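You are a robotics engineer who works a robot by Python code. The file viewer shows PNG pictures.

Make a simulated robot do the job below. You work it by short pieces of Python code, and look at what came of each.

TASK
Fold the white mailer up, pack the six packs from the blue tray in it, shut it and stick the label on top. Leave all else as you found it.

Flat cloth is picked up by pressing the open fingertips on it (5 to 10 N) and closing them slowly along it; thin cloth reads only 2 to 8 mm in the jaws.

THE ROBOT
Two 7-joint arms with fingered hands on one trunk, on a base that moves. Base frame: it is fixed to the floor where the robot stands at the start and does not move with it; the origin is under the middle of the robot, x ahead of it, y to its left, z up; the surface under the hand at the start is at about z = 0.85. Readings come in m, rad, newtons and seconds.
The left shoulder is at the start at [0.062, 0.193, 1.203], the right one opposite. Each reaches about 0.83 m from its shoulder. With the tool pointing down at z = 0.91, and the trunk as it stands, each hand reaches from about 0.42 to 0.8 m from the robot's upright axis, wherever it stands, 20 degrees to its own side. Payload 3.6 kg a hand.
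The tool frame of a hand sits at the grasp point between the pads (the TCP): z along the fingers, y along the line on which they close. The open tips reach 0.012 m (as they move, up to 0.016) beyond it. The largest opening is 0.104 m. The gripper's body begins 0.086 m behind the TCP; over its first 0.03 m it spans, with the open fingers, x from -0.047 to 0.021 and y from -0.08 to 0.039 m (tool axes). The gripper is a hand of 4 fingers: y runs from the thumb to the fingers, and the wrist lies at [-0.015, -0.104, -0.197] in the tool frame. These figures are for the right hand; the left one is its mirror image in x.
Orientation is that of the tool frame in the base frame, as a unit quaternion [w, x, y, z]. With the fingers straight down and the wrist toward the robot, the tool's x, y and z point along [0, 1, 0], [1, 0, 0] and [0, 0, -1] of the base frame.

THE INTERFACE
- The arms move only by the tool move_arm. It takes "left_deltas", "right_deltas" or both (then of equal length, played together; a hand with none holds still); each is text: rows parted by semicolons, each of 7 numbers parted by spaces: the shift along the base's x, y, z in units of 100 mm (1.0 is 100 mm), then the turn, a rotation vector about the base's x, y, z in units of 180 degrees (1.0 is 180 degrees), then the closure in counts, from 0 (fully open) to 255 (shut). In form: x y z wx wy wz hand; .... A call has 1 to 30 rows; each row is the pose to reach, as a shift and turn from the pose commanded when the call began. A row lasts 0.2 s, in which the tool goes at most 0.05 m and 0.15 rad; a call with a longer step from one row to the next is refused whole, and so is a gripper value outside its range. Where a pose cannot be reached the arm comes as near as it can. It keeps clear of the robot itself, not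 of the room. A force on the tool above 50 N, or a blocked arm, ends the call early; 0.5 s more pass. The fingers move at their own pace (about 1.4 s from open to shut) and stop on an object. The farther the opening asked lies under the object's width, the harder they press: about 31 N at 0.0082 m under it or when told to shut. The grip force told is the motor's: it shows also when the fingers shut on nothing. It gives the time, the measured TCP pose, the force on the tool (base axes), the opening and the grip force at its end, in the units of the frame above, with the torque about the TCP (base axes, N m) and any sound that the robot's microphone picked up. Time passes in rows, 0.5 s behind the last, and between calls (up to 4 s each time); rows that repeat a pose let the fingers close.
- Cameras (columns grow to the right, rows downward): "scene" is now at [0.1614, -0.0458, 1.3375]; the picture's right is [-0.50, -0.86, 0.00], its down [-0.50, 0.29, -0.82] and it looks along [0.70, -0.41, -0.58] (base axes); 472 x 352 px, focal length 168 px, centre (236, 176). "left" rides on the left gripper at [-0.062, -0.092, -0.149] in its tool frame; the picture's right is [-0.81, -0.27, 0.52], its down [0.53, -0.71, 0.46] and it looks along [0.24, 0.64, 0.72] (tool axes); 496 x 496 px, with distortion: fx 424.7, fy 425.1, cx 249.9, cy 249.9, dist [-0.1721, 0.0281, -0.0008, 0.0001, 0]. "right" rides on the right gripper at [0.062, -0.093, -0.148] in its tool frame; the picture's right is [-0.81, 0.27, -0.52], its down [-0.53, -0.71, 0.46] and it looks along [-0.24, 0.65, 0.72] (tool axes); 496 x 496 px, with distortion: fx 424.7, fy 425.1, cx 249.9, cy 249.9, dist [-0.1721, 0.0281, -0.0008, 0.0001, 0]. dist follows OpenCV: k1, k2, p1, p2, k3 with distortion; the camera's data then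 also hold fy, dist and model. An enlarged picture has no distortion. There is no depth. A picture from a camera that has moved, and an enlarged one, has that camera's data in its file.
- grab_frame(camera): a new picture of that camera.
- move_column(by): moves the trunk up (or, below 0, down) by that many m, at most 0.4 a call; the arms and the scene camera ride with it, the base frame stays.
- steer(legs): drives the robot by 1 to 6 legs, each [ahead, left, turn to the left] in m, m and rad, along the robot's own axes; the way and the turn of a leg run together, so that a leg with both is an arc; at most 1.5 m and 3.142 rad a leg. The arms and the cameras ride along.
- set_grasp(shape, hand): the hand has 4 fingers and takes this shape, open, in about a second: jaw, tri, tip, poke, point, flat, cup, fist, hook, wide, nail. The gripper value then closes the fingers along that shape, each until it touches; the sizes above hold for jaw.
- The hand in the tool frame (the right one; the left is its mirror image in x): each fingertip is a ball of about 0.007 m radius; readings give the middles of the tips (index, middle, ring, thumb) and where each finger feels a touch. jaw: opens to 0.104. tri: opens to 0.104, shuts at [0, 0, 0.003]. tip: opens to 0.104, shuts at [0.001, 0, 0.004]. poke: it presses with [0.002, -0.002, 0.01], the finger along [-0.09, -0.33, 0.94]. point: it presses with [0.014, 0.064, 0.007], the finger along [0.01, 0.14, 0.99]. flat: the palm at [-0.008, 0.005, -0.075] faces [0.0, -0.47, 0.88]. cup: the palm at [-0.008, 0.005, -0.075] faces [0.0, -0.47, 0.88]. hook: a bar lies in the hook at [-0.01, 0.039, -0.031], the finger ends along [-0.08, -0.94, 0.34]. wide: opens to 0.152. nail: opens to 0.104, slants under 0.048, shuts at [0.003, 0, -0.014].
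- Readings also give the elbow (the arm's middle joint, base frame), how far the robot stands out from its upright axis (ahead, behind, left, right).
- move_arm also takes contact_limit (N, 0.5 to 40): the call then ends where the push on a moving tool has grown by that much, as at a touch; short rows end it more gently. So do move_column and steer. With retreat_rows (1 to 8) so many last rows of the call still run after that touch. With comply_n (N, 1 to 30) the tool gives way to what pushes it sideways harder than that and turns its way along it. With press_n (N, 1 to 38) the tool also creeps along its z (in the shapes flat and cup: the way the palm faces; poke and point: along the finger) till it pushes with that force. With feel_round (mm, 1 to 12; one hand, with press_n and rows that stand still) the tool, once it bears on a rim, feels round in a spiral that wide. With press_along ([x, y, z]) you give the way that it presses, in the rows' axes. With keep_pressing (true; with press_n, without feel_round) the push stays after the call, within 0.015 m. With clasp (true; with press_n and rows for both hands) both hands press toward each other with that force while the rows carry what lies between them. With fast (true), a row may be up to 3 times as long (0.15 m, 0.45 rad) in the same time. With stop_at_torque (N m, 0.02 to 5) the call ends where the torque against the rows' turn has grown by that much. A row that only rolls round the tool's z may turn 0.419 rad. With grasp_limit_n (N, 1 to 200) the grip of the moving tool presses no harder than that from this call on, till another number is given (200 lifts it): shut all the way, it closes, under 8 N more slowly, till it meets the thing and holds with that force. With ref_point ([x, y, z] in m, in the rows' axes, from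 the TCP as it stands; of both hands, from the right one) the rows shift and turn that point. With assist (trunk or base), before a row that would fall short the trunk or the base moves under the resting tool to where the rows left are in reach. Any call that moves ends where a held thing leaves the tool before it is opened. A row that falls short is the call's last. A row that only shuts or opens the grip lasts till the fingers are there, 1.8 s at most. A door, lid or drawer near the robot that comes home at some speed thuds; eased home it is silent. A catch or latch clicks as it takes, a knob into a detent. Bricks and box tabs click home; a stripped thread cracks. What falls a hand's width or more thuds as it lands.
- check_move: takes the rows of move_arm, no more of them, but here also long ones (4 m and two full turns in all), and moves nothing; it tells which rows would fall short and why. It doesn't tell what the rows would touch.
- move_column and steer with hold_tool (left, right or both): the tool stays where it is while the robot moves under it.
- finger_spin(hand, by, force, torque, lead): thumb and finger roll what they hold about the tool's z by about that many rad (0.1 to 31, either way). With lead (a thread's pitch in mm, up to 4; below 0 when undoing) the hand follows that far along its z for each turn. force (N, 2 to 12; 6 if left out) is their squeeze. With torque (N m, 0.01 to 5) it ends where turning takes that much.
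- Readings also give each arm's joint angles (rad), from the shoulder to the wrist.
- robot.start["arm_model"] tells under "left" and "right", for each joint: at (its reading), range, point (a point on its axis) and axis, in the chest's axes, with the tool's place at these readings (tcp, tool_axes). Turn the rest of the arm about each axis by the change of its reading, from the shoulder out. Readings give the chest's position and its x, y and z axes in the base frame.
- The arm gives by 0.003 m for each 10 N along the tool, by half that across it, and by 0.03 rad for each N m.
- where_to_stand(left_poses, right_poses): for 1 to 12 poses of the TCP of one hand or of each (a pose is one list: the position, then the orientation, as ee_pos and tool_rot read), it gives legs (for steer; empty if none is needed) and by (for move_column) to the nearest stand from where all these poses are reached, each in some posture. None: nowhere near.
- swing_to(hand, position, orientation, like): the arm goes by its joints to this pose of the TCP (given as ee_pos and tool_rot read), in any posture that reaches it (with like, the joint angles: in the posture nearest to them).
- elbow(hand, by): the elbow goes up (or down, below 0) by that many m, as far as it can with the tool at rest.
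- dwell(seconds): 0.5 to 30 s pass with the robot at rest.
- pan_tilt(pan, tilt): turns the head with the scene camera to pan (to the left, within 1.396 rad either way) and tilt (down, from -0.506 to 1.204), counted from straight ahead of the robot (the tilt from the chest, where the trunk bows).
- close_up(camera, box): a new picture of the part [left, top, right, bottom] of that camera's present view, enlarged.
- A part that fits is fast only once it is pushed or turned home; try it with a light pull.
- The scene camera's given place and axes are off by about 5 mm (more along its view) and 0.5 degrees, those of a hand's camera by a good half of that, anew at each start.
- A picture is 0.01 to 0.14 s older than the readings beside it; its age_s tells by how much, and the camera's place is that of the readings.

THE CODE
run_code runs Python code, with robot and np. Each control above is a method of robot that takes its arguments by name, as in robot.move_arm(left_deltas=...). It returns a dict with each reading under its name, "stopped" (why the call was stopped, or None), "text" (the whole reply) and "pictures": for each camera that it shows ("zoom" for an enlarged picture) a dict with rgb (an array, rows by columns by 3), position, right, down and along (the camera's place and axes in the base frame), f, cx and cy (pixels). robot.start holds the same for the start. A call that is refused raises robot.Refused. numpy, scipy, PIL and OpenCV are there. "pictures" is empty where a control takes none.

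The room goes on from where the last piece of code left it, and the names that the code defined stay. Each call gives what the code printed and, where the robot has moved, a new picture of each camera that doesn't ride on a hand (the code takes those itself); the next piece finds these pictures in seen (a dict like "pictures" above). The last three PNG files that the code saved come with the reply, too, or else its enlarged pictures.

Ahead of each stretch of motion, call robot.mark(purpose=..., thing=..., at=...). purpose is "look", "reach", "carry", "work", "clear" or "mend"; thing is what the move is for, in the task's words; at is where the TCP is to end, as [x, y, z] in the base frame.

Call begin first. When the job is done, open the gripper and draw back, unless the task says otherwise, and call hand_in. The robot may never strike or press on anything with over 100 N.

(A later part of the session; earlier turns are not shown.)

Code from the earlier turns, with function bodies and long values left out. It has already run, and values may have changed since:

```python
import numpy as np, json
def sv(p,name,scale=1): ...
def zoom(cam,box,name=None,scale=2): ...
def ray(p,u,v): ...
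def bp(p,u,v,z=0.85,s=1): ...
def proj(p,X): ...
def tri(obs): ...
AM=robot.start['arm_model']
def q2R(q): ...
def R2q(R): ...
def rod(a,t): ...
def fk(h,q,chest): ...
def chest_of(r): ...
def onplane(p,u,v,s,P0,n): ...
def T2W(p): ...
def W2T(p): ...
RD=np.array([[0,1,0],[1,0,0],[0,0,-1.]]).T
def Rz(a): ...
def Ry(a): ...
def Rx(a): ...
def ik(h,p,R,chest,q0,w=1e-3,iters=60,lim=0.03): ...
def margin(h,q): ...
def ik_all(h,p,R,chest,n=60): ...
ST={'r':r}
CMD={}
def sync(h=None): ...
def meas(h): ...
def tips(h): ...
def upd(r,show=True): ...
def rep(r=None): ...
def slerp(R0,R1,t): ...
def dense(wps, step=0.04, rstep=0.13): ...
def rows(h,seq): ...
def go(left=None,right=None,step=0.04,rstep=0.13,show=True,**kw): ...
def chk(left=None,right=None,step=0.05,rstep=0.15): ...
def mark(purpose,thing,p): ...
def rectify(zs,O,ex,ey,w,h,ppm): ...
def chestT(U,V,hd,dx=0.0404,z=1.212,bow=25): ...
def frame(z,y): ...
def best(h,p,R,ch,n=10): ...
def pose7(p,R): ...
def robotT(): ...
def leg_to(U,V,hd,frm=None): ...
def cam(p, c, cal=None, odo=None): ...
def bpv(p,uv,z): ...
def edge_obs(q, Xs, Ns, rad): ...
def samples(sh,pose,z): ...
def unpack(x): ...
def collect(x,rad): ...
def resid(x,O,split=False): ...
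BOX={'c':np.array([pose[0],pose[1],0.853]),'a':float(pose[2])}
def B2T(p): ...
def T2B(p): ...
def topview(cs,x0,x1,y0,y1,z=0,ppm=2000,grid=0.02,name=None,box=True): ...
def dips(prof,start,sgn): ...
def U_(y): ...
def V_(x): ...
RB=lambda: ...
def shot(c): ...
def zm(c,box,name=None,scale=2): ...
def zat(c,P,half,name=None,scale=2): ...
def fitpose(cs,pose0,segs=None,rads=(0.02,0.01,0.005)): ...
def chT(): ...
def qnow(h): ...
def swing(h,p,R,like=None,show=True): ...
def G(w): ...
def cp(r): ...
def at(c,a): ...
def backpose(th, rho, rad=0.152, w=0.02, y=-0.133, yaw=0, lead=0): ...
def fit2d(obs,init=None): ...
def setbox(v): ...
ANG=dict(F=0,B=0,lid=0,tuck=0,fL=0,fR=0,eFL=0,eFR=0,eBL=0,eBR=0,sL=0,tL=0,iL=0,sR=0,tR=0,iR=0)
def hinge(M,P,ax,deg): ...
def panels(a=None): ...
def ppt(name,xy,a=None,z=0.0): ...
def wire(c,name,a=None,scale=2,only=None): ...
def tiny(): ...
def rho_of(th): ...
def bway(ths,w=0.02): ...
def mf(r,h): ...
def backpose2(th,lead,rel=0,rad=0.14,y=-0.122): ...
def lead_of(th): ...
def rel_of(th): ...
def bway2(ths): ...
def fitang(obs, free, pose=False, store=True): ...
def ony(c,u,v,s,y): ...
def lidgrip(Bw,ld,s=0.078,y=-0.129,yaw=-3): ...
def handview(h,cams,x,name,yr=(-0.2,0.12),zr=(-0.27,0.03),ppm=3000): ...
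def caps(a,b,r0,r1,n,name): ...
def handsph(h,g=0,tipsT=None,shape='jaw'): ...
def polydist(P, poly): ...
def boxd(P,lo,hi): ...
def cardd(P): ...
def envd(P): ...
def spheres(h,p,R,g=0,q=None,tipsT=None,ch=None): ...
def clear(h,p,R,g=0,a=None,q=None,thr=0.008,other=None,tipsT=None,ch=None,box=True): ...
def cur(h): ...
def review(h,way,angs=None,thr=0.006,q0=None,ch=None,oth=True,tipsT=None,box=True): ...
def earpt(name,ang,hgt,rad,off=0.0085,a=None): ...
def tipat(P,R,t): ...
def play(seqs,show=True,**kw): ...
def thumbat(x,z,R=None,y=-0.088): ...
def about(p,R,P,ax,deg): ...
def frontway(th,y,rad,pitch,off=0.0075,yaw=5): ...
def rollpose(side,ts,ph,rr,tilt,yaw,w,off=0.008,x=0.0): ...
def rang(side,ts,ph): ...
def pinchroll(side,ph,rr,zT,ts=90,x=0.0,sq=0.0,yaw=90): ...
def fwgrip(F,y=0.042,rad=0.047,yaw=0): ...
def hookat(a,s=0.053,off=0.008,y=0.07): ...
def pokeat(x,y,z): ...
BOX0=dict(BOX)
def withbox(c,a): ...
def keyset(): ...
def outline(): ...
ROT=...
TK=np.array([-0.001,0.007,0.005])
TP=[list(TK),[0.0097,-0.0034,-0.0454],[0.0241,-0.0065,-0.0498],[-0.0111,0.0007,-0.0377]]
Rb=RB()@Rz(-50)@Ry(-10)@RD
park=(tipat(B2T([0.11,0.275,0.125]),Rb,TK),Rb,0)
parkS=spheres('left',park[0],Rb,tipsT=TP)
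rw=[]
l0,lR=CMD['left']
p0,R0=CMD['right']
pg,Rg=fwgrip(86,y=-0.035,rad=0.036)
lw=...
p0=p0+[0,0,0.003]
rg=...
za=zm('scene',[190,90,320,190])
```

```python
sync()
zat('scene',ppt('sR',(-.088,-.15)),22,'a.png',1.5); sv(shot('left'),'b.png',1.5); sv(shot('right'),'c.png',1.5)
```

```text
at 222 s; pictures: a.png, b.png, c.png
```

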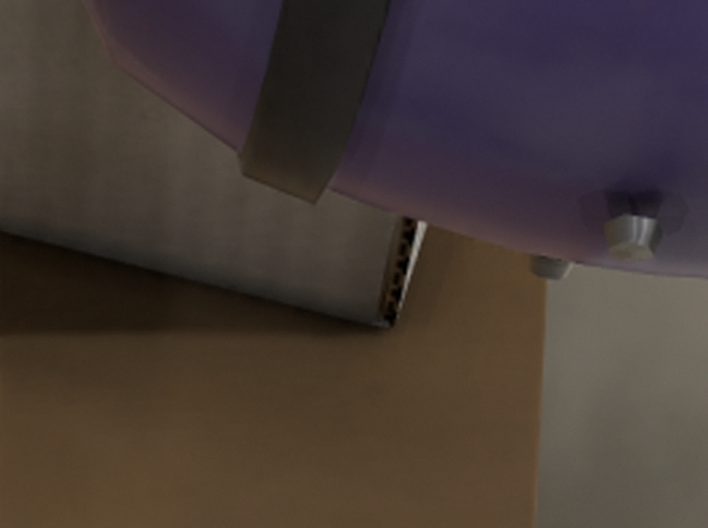

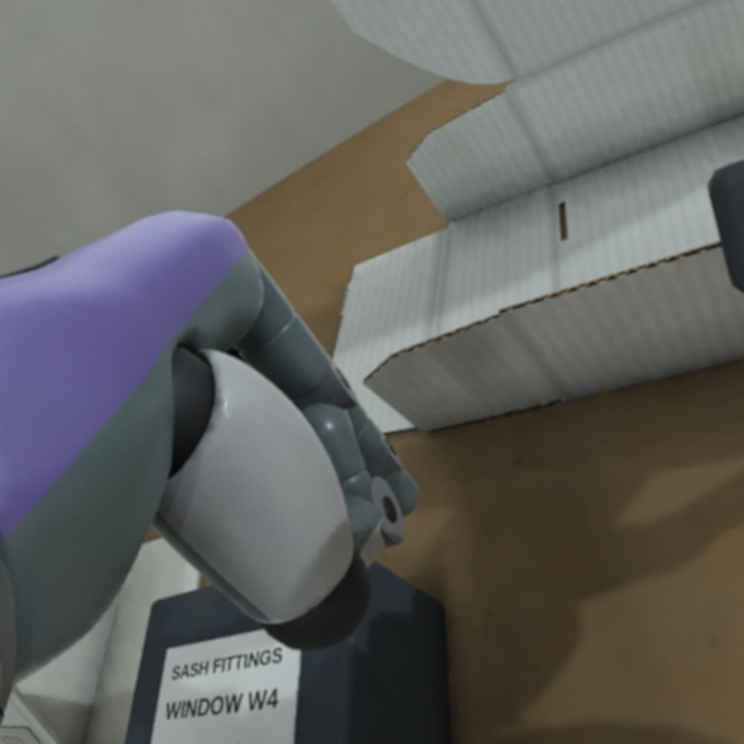

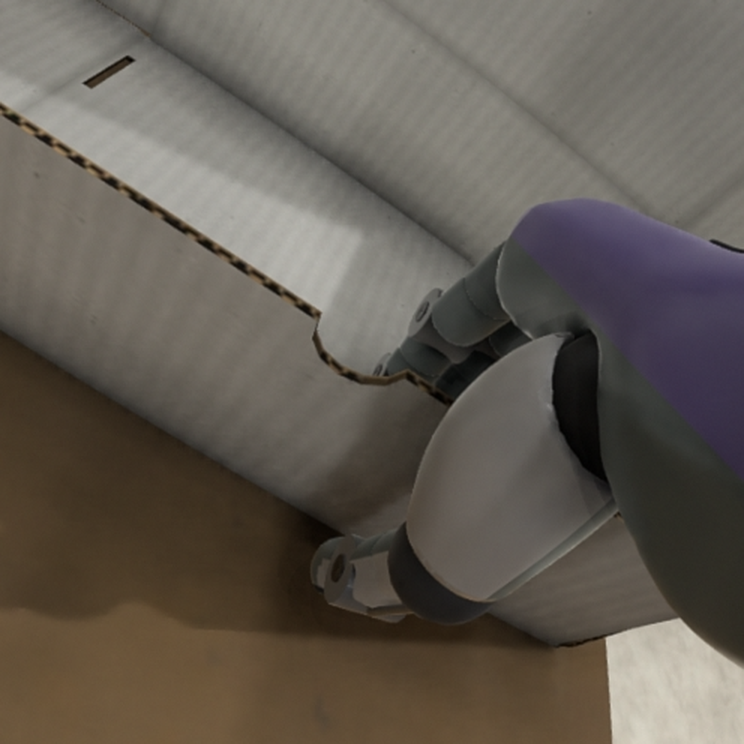

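```python
Ln=shot('left'); Rn=shot('right')
obs=[(Ln,356,266,1.5,'iL',(.0815,.2952)),(Ln,407,163,1.5,'eBL',(.1475,.213)),(Ln,364,381,1.5,'eFL',(-.1475,.213)),(Ln,558,203,1.5,'base',(.064,.129)),(Ln,567,239,1.5,'base',(.028,.124)),(Rn,84,83,1.5,'base',(.028,.129)),(Rn,135,61,1.5,'base',(.064,.124)),(Rn,321,312,1.5,'F',(-.1652,.011),-.0015),(Rn,408,372,1.5,'F',(-.1652,-.011),-.0015),(Rn,556,647,1.5,'sR',(-.088,-.1336),-.003)]
fitang(obs,['F','B'],pose=True)
BOX0=dict(BOX); FW=ANG['F']
pg,Rg=fwgrip(FW,y=-0.035,rad=0.034)
mark('reach','white mailer',pg)
r=go(right=[(pg,Rg,185),(pg,Rg,255)],step=0.01,show=False); print(r.get('right_touch'))
rw=[]
for c,a in ROT:
    withbox(c,a); rw.append((*fwgrip(FW,y=-0.035,rad=0.034),255))
mark('carry','white mailer',rw[-1][0])
r=go(right=rw,step=0.03,rstep=0.11)
za=zm('scene',[140,20,350,230]); wire(za,'a.png')
```

```text
{'F': 85.7, 'B': 89.5} [314.2 146.8  -8. ] res px [0.8 2.4 9.7 2.2 4.1 7.2 3.2 2.7 1.3 3.4]
[[0.0031, 0.0004, 0.0036], [-0.0115, -0.0003, 0.0032], [-0.0292, 0.0005, 0.0024], [-0.0011, -0.0026, 0.0028]]
  >> right_touch: [[0.0071, 0.0016, 0.005], [-0.0097, -0.0028, 0.0019], [-0.0264, -0.0066, -0.0001], [0.0008, -0.0027, 0.0024]]
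  >> right joints allow a turn about the tool's z of: [2.618, -0.524]
  >> stops so far: 1
t 226.8 stopped None
L p [0.1455 0.3214 0.9687] F [ 0.2 -0.3 -0.2] w 0.0 g 0.1 q [ 1.89  1.16 -1.23  2.28  0.84 -1.45  1.22] elb [-0.17  0.52  1.1 ]
R p [0.3478 0.0079 0.8869] F [ 0.9  0.5 -0.6] w 0.0001 g 30.7 q [ 1.88  0.56 -1.3   1.1   1.7  -0.98 -0.58] elb [ 0.07 -0.26  1.07]
at 227 s; pictures: scene, a.png
```

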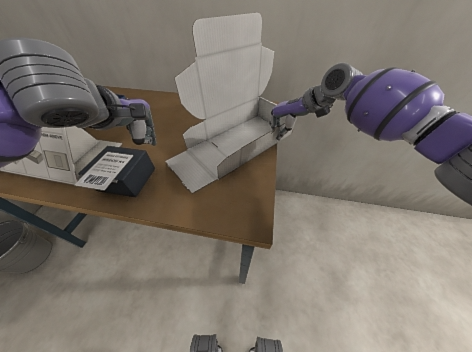

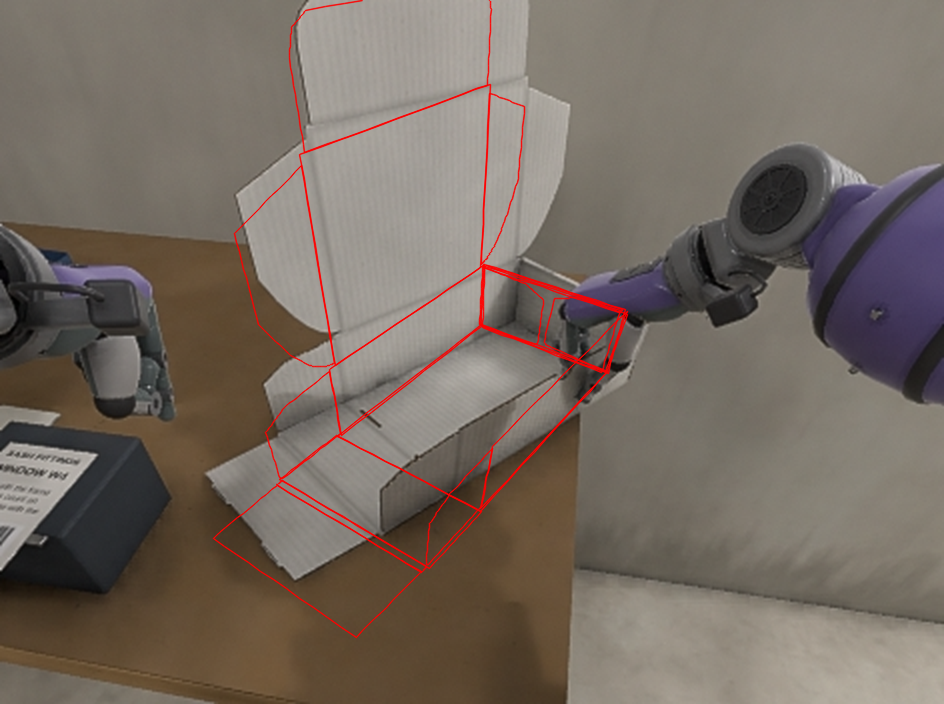

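```python
import inspect
za=zm('scene',[140,20,350,230],'za.png',2)
cl=shot('left'); sv(cl,'cl.png',2)
cr=shot('right'); sv(cr,'cr.png',2)
```

```text
at 227 s; pictures: za.png, cl.png, cr.png
```

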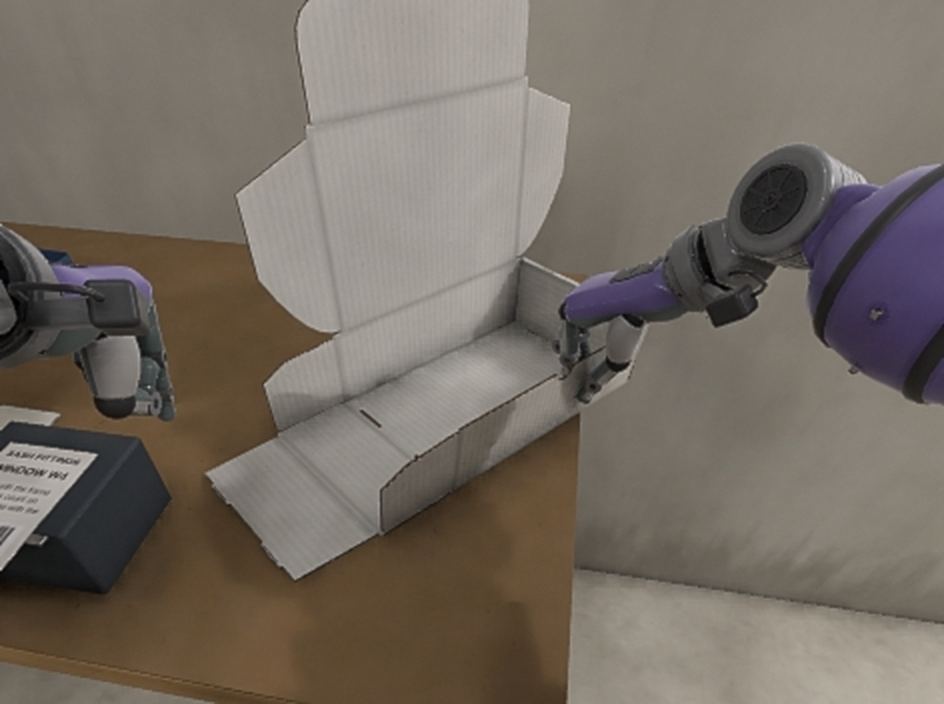

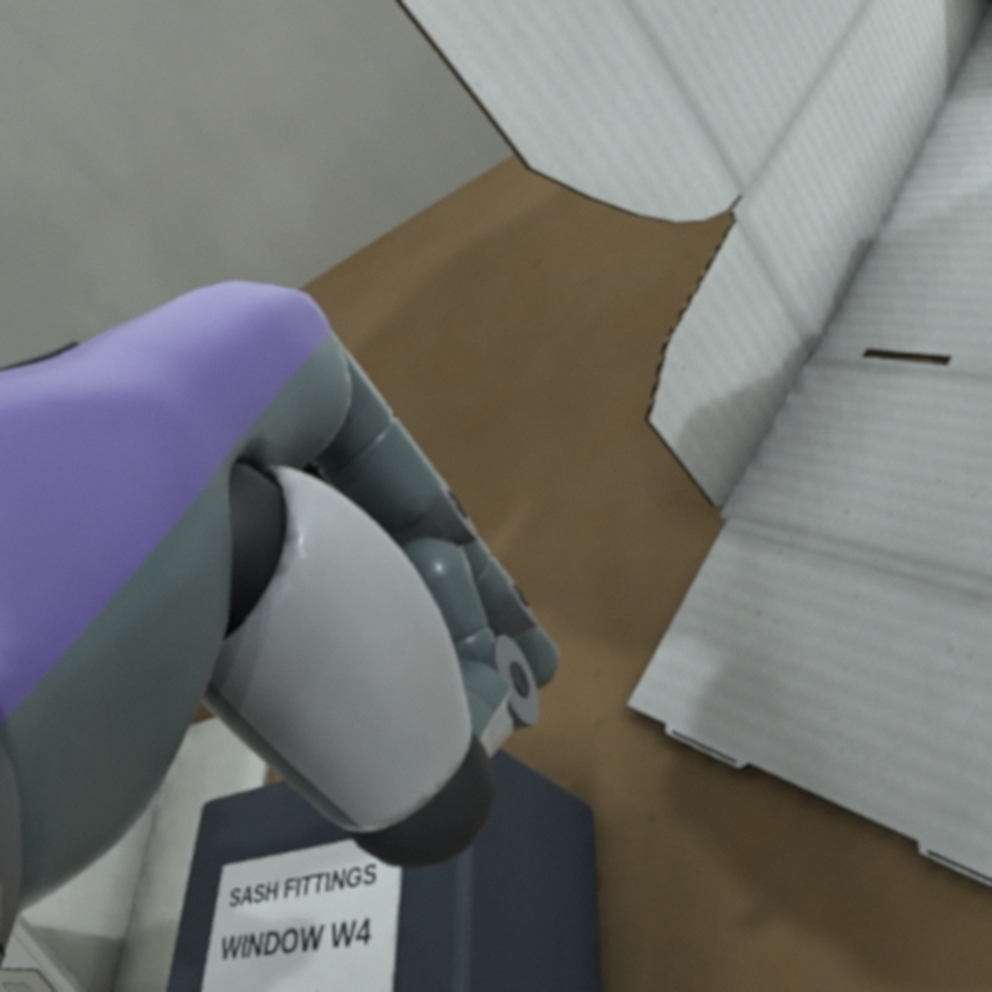

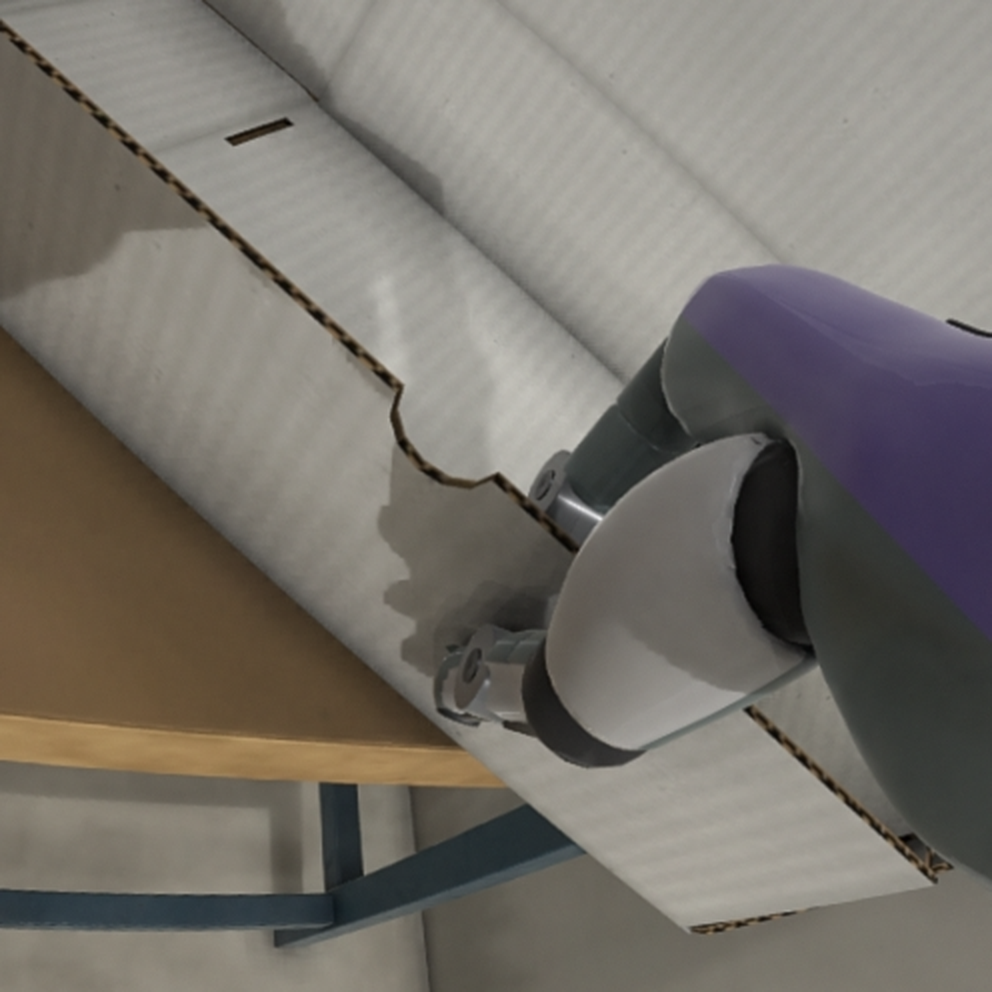

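```python
obs=[(za,204,473,2,'iL',(.0815,.2952),0),(za,296,579,2,'iL',(-.0815,.2952),0),(za,264,384,2,'eBL',(.1475,.213),0),(za,381,488,2,'eFL',(-.1475,.213),0),
(za,236,194,2,'fL',(.305,.1916),0),(za,570,105,2,'fR',(.305,-.1916),0),(za,306,126,2,'lid',(.335,.1224),0),(za,527,77,2,'lid',(.335,-.1224),0),
(cl,628,706,2,'iL',(.0815,.2952),0),(cl,648,418,2,'eBL',(.1475,.213),0),(cl,528,168,2,'fL',(.239,.1916),0),(cr,690,932,2,'F',(-.0867,-.13),-0.003),(cr,936,880,2,'F',(-.1652,-.13),-0.003)]
setbox([0.39,0.085,50])
fitang(obs,['F','B','lid'],pose=True)
wire(za,'w1.png'); wire(cl,'w2.png'); wire(cr,'w3.png')
rep(); print(T2B(meas('right')[0]), robotT())
```

```text
{'F': 85.6, 'B': 81.3, 'lid': 8.2} [374.6  99.   52.2] res px [2.2 3.  2.9 1.6 1.8 2.9 3.5 2.1 8.1 9.2 9.8 9.2 1.9]
  >> right_touch: [[0.0071, 0.0016, 0.005], [-0.0097, -0.0028, 0.0019], [-0.0264, -0.0066, -0.0001], [0.0008, -0.0027, 0.0024]]
  >> right joints allow a turn about the tool's z of: [2.618, -0.524]
  >> stops so far: 1
t 226.8 stopped None
L p [0.1455 0.3214 0.9687] F [ 0.2 -0.3 -0.2] w 0.0 g 0.1 q [ 1.89  1.16 -1.23  2.28  0.84 -1.45  1.22] elb [-0.17  0.52  1.1 ]
R p [0.3478 0.0079 0.8869] F [ 0.9  0.5 -0.6] w 0.0001 g 30.7 q [ 1.88  0.56 -1.3   1.1   1.7  -0.98 -0.58] elb [ 0.07 -0.26  1.07]
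[-0.0885 -0.0346  0.0339] [-0.3323  0.0208  8.3868]
at 227 s; pictures: w1.png, w2.png, w3.png
```

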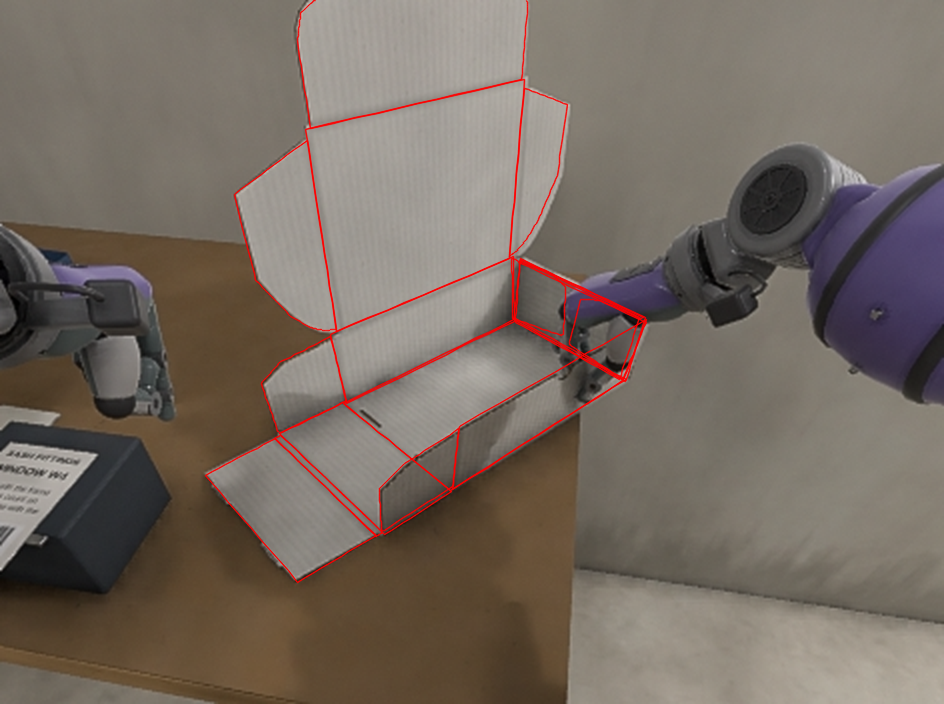

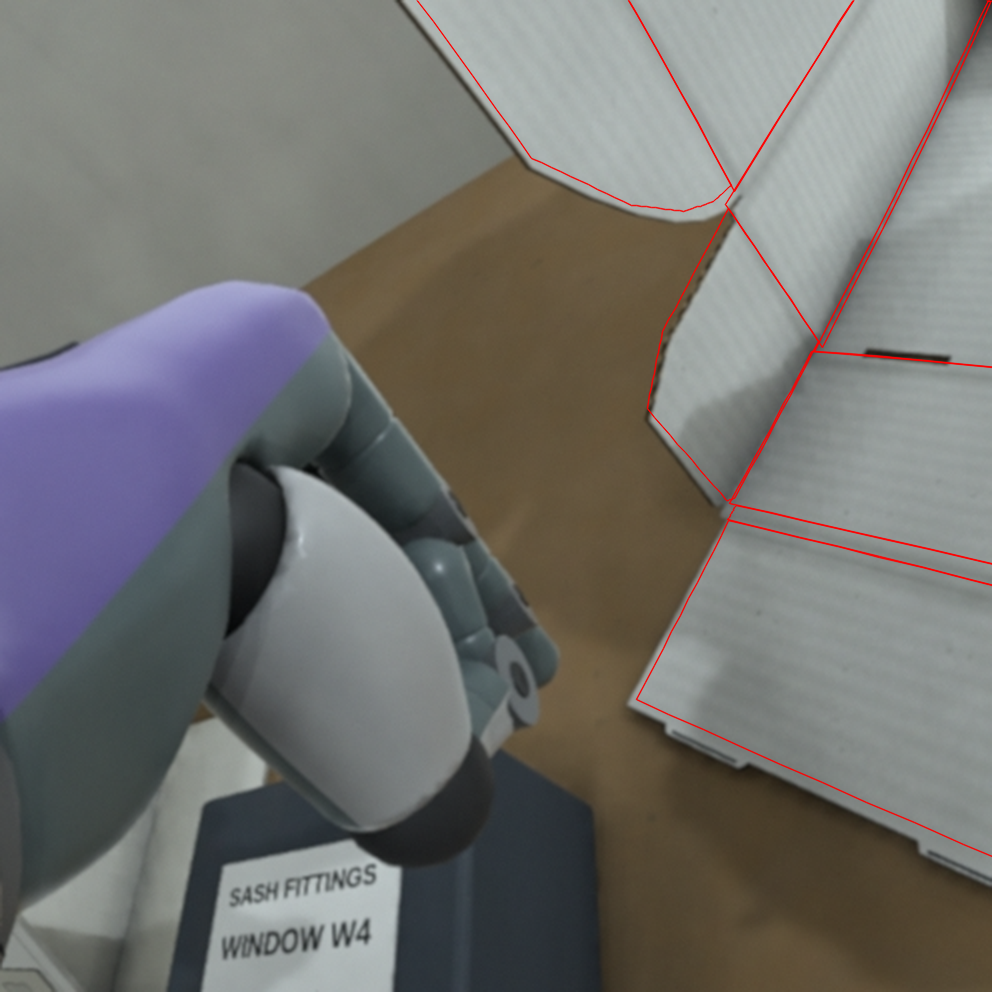

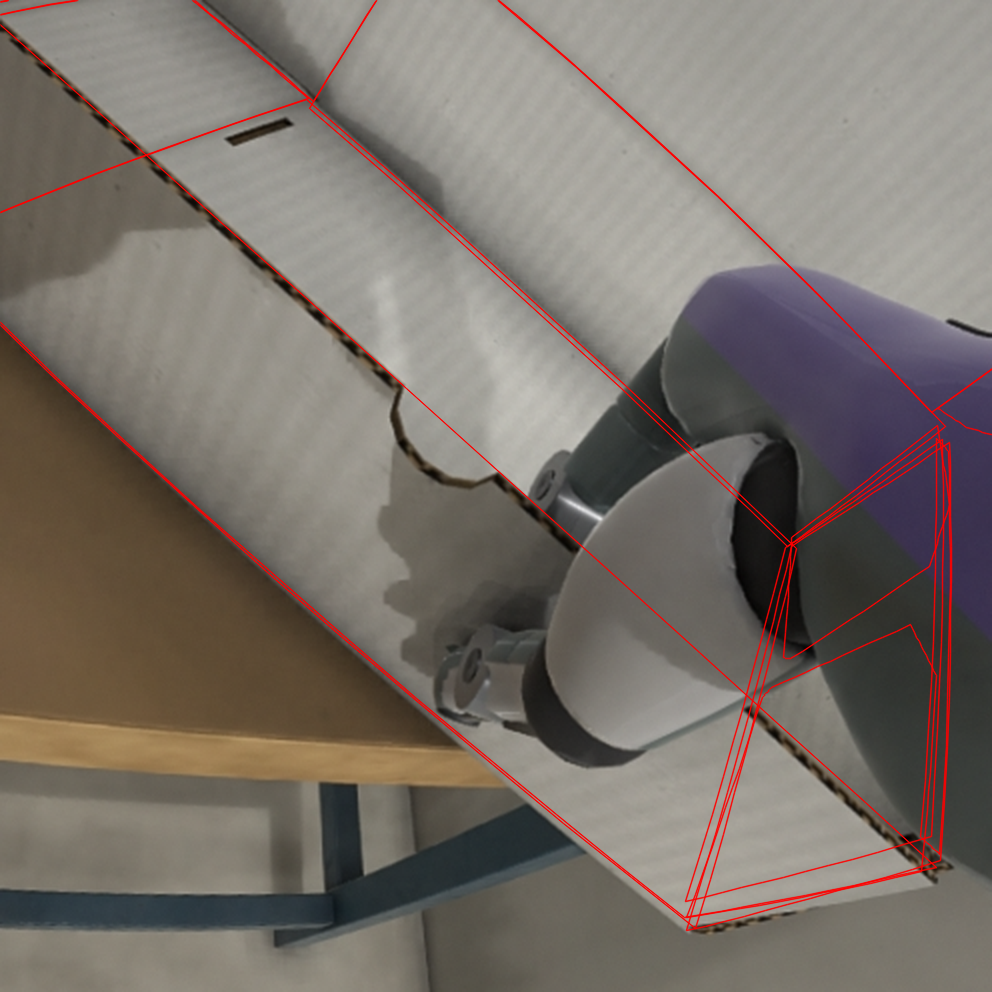

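```python
import linecache
ks=list(linecache.cache.keys()); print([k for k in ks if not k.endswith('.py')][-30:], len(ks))
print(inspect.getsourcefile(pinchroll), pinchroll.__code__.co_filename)
tiny()
```

```text
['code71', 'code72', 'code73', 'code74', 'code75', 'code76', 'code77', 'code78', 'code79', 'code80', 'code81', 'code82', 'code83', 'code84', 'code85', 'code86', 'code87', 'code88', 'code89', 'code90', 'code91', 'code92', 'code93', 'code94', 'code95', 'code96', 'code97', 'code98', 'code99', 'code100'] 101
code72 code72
at 227 s; pictures: none.png
```

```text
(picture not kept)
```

```python
ANG.update(B=83,lid=6)
BOX0=dict(BOX); print(BOX0)
def keyset():
    k={}
    p,R=fwgrip(87,y=-0.035,rad=0.035); k['hold']=('right',p,Rz(13)@R)
    Rb=RB()@Rz(-50)@Ry(-10)@RD; t=TK
    for an in (0,145): k['eB%d'%an]=('left',tipat(earpt('eBL',an,0.045,0.068),Rb,t),Rb)
    Rb=RB()@Rz(-75)@Ry(-15)@RD
    for an in (0,145): k['eF%d'%an]=('left',tipat(earpt('eFL',an,0.045,0.068),Rb,t),Rb)
    k['hook']=('left',*rollpose('L',0,0,0.104,48,108,0.104,0.03)[:2])
    k['r45']=('left',*rollpose('L',45,0,0.055,44,98,0.104)[:2])
    k['p35']=('left',*pinchroll('L',50,0.048,0.065)[:2]); k['p180']=('left',*pinchroll('L',180,0.047,0.031)[:2])
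    return k
for c,a in (((0.19,0.10),52),((0.19,0.115),60)):
    withbox(c,a); K=keyset()
    O=outline(); D=envd(O); print({k:round(float(D[k].min()),3) for k in('disp','label','card')})
    for st in [(-0.5,0.0,8.4),(-0.46,0.0,12),(-0.5,0.02,15),(-0.45,0.05,5)]:
        ch=chestT(*st,dx=0.06,z=1.139,bow=31); o={}
        for n,(h,p,R) in K.items():
            wr=p+R@np.array([0.015 if h=='left' else -0.015,-0.104,-0.197]); s_=fk(h,AM[h]['q0'],ch)[2][1]
            o[n]='%.2f/%.2f'%(best(h,p,R,ch,8),np.linalg.norm(wr-s_))
        print(a,st,o)
    for n in ('eB0','hook','r45'):
        h,p,R=K[n]; print(n,clear(h,p,R,0,tipsT=TP if n[0]=='e' else None))
BOX.update(BOX0); tiny()
```

```text
{'c': array([0.3746, 0.099 , 0.853 ]), 'a': np.float64(52.20587376337974)}
{'disp': 0.032, 'label': 0.076, 'card': 0.198}
52 (-0.5, 0.0, 8.4) {'hold': '0.64/0.53', 'eB0': '0.73/0.42', 'eB145': '0.59/0.46', 'eF0': '0.18/0.29', 'eF145': '0.70/0.42', 'hook': '0.97/0.50', 'r45': '0.18/0.39', 'p35': '0.66/0.42', 'p180': '0.21/0.47'}
52 (-0.46, 0.0, 12) {'hold': '0.28/0.48', 'eB0': '0.61/0.40', 'eB145': '0.53/0.44', 'eF0': '0.08/0.27', 'eF145': '0.58/0.39', 'hook': '0.98/0.48', 'r45': '0.51/0.37', 'p35': '0.59/0.39', 'p180': '0.42/0.45'}
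52 (-0.5, 0.02, 15) {'hold': '0.63/0.51', 'eB0': '0.35/0.44', 'eB145': '0.77/0.49', 'eF0': '0.27/0.31', 'eF145': '0.81/0.44', 'hook': '1.05/0.49', 'r45': '0.36/0.40', 'p35': '0.77/0.43', 'p180': '0.72/0.50'}
52 (-0.45, 0.05, 5) {'hold': '0.47/0.49', 'eB0': '0.41/0.35', 'eB145': '0.47/0.41', 'eF0': '-1.00/0.23', 'eF145': '0.08/0.36', 'hook': '0.57/0.44', 'r45': '0.31/0.32', 'p35': '0.41/0.35', 'p180': '0.04/0.41'}
eB0 {'disp:ringP': 24, 'disp:ring': 26, 'fL:indexP': 2, 'fL:palm': -3, 'eBL:indexP': 1, 'eBL:index': -1, 'eBL:indexTip': 1}
hook {}
r45 {}
{'disp': 0.056, 'label': 0.079, 'card': 0.22}
60 (-0.5, 0.0, 8.4) {'hold': '0.61/0.56', 'eB0': '0.46/0.39', 'eB145': '0.82/0.45', 'eF0': '0.14/0.28', 'eF145': '0.26/0.41', 'hook': '0.83/0.44', 'r45': '0.38/0.34', 'p35': '0.56/0.39', 'p180': '0.33/0.46'}
60 (-0.46, 0.0, 12) {'hold': '0.42/0.51', 'eB0': '0.47/0.36', 'eB145': '0.59/0.43', 'eF0': '0.04/0.25', 'eF145': '0.30/0.38', 'hook': '0.77/0.43', 'r45': '0.30/0.32', 'p35': '0.46/0.36', 'p180': '0.53/0.43'}
60 (-0.5, 0.02, 15) {'hold': '0.55/0.54', 'eB0': '0.67/0.41', 'eB145': '0.47/0.48', 'eF0': '0.23/0.30', 'eF145': '0.77/0.43', 'hook': '0.81/0.44', 'r45': '0.39/0.35', 'p35': '0.63/0.40', 'p180': '0.16/0.48'}
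60 (-0.45, 0.05, 5) {'hold': '0.80/0.52', 'eB0': '0.30/0.32', 'eB145': '0.61/0.40', 'eF0': '-1.00/0.23', 'eF145': '0.26/0.35', 'hook': '0.59/0.39', 'r45': '0.12/0.27', 'p35': '0.30/0.32', 'p180': '0.46/0.39'}
eB0 {'disp:ringP': 24, 'disp:ring': 26, 'fL:indexP': 2, 'fL:palm': -3, 'eBL:indexP': 1, 'eBL:index': -1, 'eBL:indexTip': 2}
hook {}
r45 {}
at 227 s; pictures: none.png
```

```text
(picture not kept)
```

```python
sync('left'); l0,lR=CMD['left']; print(T2B(l0+lR@TK), ST['r']['left_fingertips'])
def Rl(yaw,tilt,roll=0): return RB()@Rz(yaw)@Ry(tilt)@Rx(roll)@RD
def lp(P,R): return (tipat(P,R,TK),R,0)
EB=[(-25,0.066,-45,-14),(0,0.068,-45,-14),(25,0.068,-47,-13),(50,0.068,-50,-12),(75,0.068,-50,-10),(100,0.068,-50,-10),(120,0.068,-50,-10),(138,0.068,-50,-10),(152,0.068,-50,-10)]
wB=[lp(earpt('eBL',an,0.042,rad),Rl(yw,tl)) for an,rad,yw,tl in EB]
pre=[lp(B2T([0.125,0.262,0.075]),Rl(-43,-13)),lp(B2T([0.122,0.225,0.045]),Rl(-45,-14))]
q=review('left',pre+wB,[{}]*2+[{'eBL':max(0,e[0])} for e in EB],tipsT=TP)
print()
EF=[(-25,0.066,-75,-15),(0,0.068,-75,-15),(30,0.068,-75,-15),(60,0.068,-75,-15),(90,0.068,-72,-15),(115,0.068,-70,-15),(135,0.068,-68,-15),(152,0.068,-66,-15)]
wF=[lp(earpt('eFL',an,0.042,rad),Rl(yw,tl)) for an,rad,yw,tl in EF]
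q=review('left',wF,[{'eBL':75,'eFL':max(0,e[0])} for e in EF],tipsT=TP,q0=q)
tiny()
```

```text
[0.0408 0.3119 0.1118] [[-0.0026, -0.0016, 0.0015], [0.0084, -0.0036, -0.0473], [0.0249, -0.0063, -0.0551], [-0.0064, -0.0031, -0.041]]
0 [0.12  0.268 0.078] m0.59  {}
1 [0.117 0.231 0.048] m0.68  {}
2 [0.124 0.192 0.039] m0.83  {'fL:palm': 5}
3 [0.097 0.204 0.042] m0.70  {'fL:indexP': 5, 'fL:palm': 2, 'eBL:indexP': -1, 'eBL:index': -1, 'eBL:indexTip': 1}
4 [0.068 0.202 0.046] m0.62  {'eBL:indexP': -2, 'eBL:index': -3, 'eBL:indexTip': 2}
5 [0.042 0.188 0.049] m0.60  {'eBL:indexP': -3, 'eBL:index': -5, 'eBL:indexTip': 1}
6 [0.025 0.164 0.052] m0.65  {'eBL:indexP': -2, 'eBL:index': -6, 'eBL:indexTip': 2, 'eBL:middleP': 4}
7 [0.019 0.135 0.052] m0.75  {'eBL:indexP': -1, 'eBL:index': -6, 'eBL:indexTip': 1, 'eBL:middleP': 5, 'eBL:middle': 5}
8 [0.024 0.111 0.052] m0.80  {'eBL:indexP': 0, 'eBL:index': -4, 'eBL:indexTip': 2, 'eBL:middle': 6, 'eBL:ringP': 3}
9 [0.035 0.093 0.05 ] m0.84  {'eBL:indexP': 2, 'eBL:index': -3, 'eBL:indexTip': 1, 'eBL:ringP': -3, 'eBL:ring': 3}
10 [0.047 0.081 0.049] m0.88  {'lid:ringP': 5, 'lid:palm': 4, 'eBL:indexP': 3, 'eBL:index': -1, 'eBL:indexTip': 1, 'eBL:ringP': -4, 'eBL:ring': 0}

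0 [-0.128  0.194  0.041] m0.22  {'eFL:ringP': -2, 'eFL:ring': 3}
1 [-0.101  0.206  0.043] m0.23  {'eFL:indexP': 0, 'eFL:index': -1, 'eFL:indexTip': 1, 'eFL:middleP': 5, 'eFL:middle': 5}
2 [-0.066  0.202  0.045] m0.33  {'eFL:indexP': -2, 'eFL:index': -3, 'eFL:indexTip': 2}
3 [-0.037  0.181  0.047] m0.46  {'eFL:indexP': -2, 'eFL:index': -4, 'eFL:indexTip': 2}
4 [-0.024  0.148  0.049] m0.59  {'eFL:indexP': -1, 'eFL:index': -4, 'eFL:indexTip': 2}
5 [-0.026  0.118  0.048] m0.68  {'eFL:indexP': 1, 'eFL:index': -3, 'eFL:indexTip': 2}
6 [-0.037  0.097  0.048] m0.72  {'eFL:indexP': 2, 'eFL:index': -2, 'eFL:indexTip': 1, 'eFL:thumbTip': 6}
7 [-0.052  0.082  0.046] m0.74  {'eFL:indexP': 4, 'eFL:index': 0, 'eFL:indexTip': 1, 'eFL:thumbTip': 3}
at 227 s; pictures: none.png
```

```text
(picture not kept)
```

```python
TP=ST['r']['left_fingertips']; TK=np.array(TP[0])
EB=[(-18,0.068,-45,-18),(5,0.068,-46,-19),(28,0.068,-48,-20),(52,0.068,-50,-20),(76,0.068,-52,-20),(100,0.068,-54,-20),(120,0.068,-56,-20),(137,0.068,-58,-20),(150,0.068,-58,-20)]
wB=[lp(earpt('eBL',an,0.048,rad),Rl(yw,tl)) for an,rad,yw,tl in EB]
pre=[lp(B2T([0.09,0.285,0.085]),Rl(-40,-13)),lp(B2T([0.122,0.24,0.052]),Rl(-43,-16))]
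q=review('left',pre+wB,[{}]*2+[{'eBL':max(0,e[0])} for e in EB],tipsT=TP)
print()
hop=[lp(earpt('eBL',125,0.05,0.068),Rl(-60,-20)),lp(earpt('eBL',98,0.055,0.07),Rl(-64,-20)),lp(B2T([-0.005,0.172,0.068]),Rl(-70,-20)),lp(B2T([-0.055,0.2,0.094]),Rl(-77,-20)),lp(B2T([-0.105,0.208,0.092]),Rl(-84,-20)),lp(B2T([-0.123,0.2,0.066]),Rl(-86,-20))]
q=review('left',hop,[{'eBL':a} for a in (125,98,75,75,75,75)],tipsT=TP,q0=q)
print()
EF=[(-12,0.068,-86,-20),(10,0.068,-85,-20),(35,0.068,-82,-20),(62,0.068,-78,-20),(90,0.068,-74,-20),(115,0.068,-70,-20),(135,0.068,-68,-20),(150,0.068,-66,-20)]
wF=[lp(earpt('eFL',an,0.048,rad),Rl(yw,tl)) for an,rad,yw,tl in EF]
q=review('left',wF,[{'eBL':75,'eFL':max(0,e[0])} for e in EF],tipsT=TP,q0=q)
tiny()
```

```text
0 [0.093 0.286 0.087] m0.44  {}
1 [0.125 0.241 0.054] m0.65  {}
2 [0.125 0.193 0.044] m0.79  {'fL:palm': 5}
3 [0.099 0.2   0.048] m0.66  {'fL:indexP': 1, 'fL:palm': 0, 'eBL:indexP': 3, 'eBL:index': 0, 'eBL:indexTip': 2}
4 [0.072 0.196 0.051] m0.58  {'eBL:indexP': 3, 'eBL:index': -2, 'eBL:indexTip': 2}
5 [0.048 0.181 0.054] m0.56  {'eBL:indexP': 3, 'eBL:index': -3, 'eBL:indexTip': 1}
6 [0.032 0.157 0.056] m0.59  {'eBL:indexP': 4, 'eBL:index': -3, 'eBL:indexTip': 2}
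7 [0.027 0.129 0.056] m0.68  {'eBL:indexP': 5, 'eBL:index': -3, 'eBL:indexTip': 1}
8 [0.032 0.105 0.056] m0.78  {'eBL:index': -2, 'eBL:indexTip': 2, 'eBL:ringP': 5}
9 [0.042 0.088 0.055] m0.88  {'eBL:index': -1, 'eBL:indexTip': 2, 'eBL:ringP': 2}
10 [0.053 0.077 0.053] m0.96  {'lid:ringP': 6, 'lid:palm': 5, 'eBL:index': 0, 'eBL:indexTip': 1, 'eBL:ringP': 2, 'eBL:ring': 5}

0 [0.035 0.1   0.058] m0.82  {'eBL:index': -1, 'eBL:indexTip': 1, 'eBL:ringP': 4}
1 [0.026 0.13  0.064] m0.69  {'eBL:index': -1, 'eBL:indexTip': 2}
2 [-0.002  0.172  0.07 ] m0.50  {}
3 [-0.052  0.2    0.096] m0.31  {}
4 [-0.102  0.207  0.094] m0.21  {}
5 [-0.12   0.199  0.068] m0.22  {}

0 [-0.112  0.194  0.046] m0.27  {'eFL:ringP': 1, 'eFL:ring': 6}
1 [-0.086  0.198  0.048] m0.32  {'eFL:indexP': 3, 'eFL:index': -1, 'eFL:indexTip': 1}
2 [-0.057  0.191  0.051] m0.39  {'eFL:indexP': 3, 'eFL:index': -2, 'eFL:indexTip': 2}
3 [-0.032  0.17   0.053] m0.49  {'eFL:indexP': 3, 'eFL:index': -3, 'eFL:indexTip': 2}
4 [-0.02   0.14   0.053] m0.59  {'eFL:indexP': 5, 'eFL:index': -3, 'eFL:indexTip': 1}
5 [-0.022  0.11   0.053] m0.66  {'eFL:index': -2, 'eFL:indexTip': 1}
6 [-0.033  0.089  0.053] m0.71  {'eFL:index': -1, 'eFL:indexTip': 1}
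7 [-0.045  0.076  0.052] m0.72  {'eFL:index': 0, 'eFL:indexTip': 1}
at 227 s; pictures: none.png
```

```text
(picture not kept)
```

```python
mark('reach','white mailer',wB[0][0])
r=go(left=pre+wB[:1],step=0.04,rstep=0.14,show=False); print(r['stopped'],r.get('left_touch'))
if not r.get('bad'):
    mark('work','white mailer',wB[-1][0])
    r=go(left=wB[1:]+[wB[-1]]*2,step=0.032); print(mf(r,'left'),mf(r,'right'))
ANG['eBL']=148
za=zm('scene',[170,90,300,190]); wire(za,'b.png',only=['F','base','eFL','B','eBL','iL'])
sv(shot('right'),'a.png',1.5)
```

```text
None None
  >> left_mean force: [-1.45, 1.9, -0.22]
  >> left_touch: [[-0.0054, 0.0155, -0.0121], -, [0.0281, 0.0354, -0.0729], -]
  >> right_mean force: [1.64, -1.21, 0.75]
  >> right_touch: [[0.0071, 0.0035, 0.0053], [-0.009, -0.0024, 0.0037], -, [-0.0001, -0.0028, 0.0028]]
  >> left joints allow a turn about the tool's z of: [0.524, -2.094]
  >> stops so far: 1
t 230.9 stopped None
L p [0.3426 0.1863 0.9077] F [-1.6  0.4  0.1] w 0.0 g 0.0 q [ 1.82  0.58 -1.37  1.57  0.56 -0.91  0.98] elb [-0.04  0.41  1.05]
R p [0.3482 0.0077 0.8873] F [ 2.3 -1.7  0.6] w 0.0001 g 30.9 q [ 1.88  0.56 -1.31  1.11  1.7  -0.98 -0.57] elb [ 0.06 -0.26  1.07]
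[-0.1602  2.3847 -0.22  ] [ 0.6995 -1.9143  0.75  ]
at 231 s; pictures: scene, b.png, a.png
```

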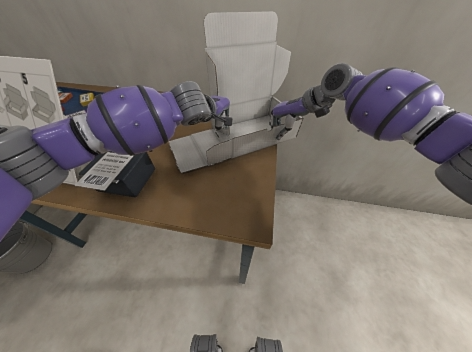

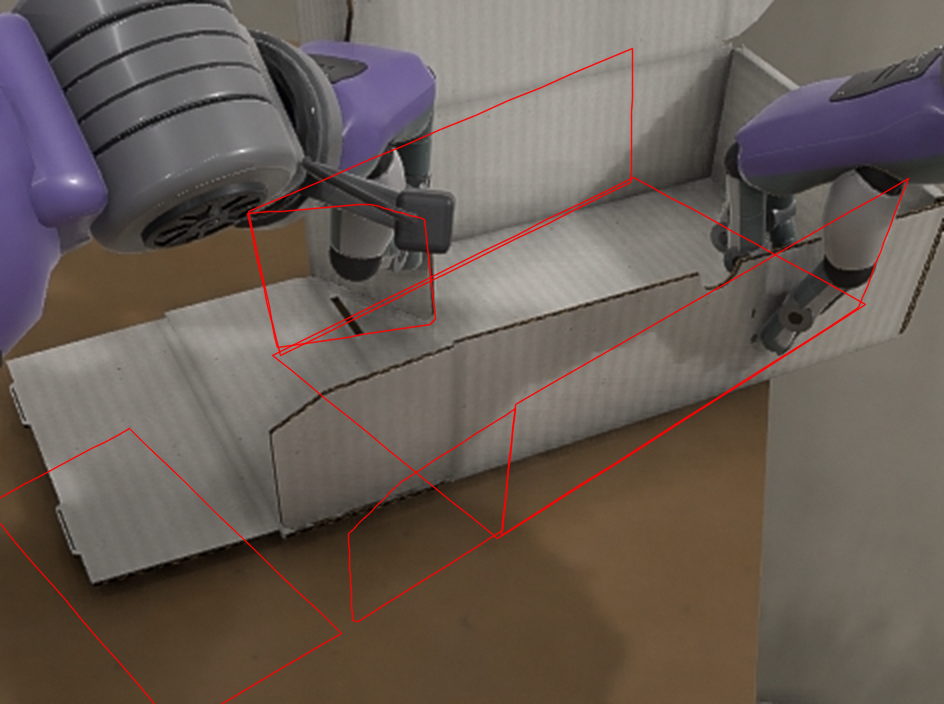

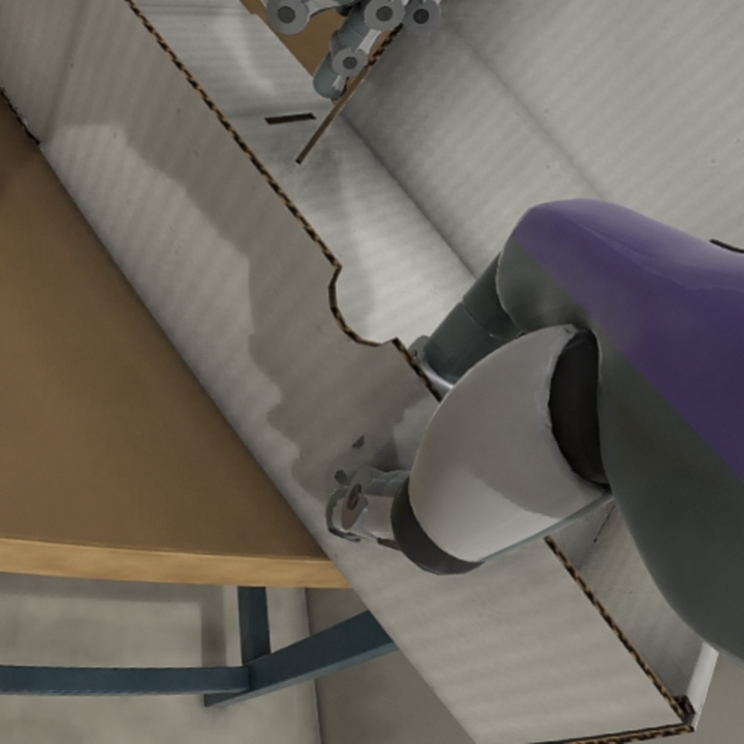

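```python
cr=shot('right'); cl=shot('left'); sv(cl,'a.png',1.6)
obs=[(za,8,360,2,'iL',(.0815,.2952),0),(za,92,582,2,'iL',(-.0815,.2952),0),(za,271,432,2,'eFL',(-.1475,.213),0),(za,453,343,2,'F',(-.1652,.13),0),(za,699,273,2,'F',(-.1652,.011),0),(za,903,334,2,'F',(-.0867,-.13),-0.003),(za,730,48,2,'B',(.1652,-.13),0),
(cr,692,727,1.5,'F',(-.1652,-.13),-0.003),(cr,340,266,1.5,'F',(-.1652,.011),-0.0015),(cr,396,339,1.5,'F',(-.1652,-.011),-0.0015),(cr,298,163,1.5,'eBL',(.1475,.213),-0.0015)]
ANG['eBL']=120
fitang(obs,['F','B','eBL'],pose=True)
zb=zm('scene',[170,0,310,140]); wire(zb,'b.png',only=['lid','fL','fR','B','eBL'])
sv(cr,'c.png',1.5)
```

```text
{'F': 86.0, 'B': 112.9, 'eBL': 120.4} [401.7  90.7  37.4] res px [ 7.2  5.6  3.   1.4  4.8  8.9 32.7  5.7 11.1  7.1  3.7]
at 231 s; pictures: a.png, b.png, c.png
```

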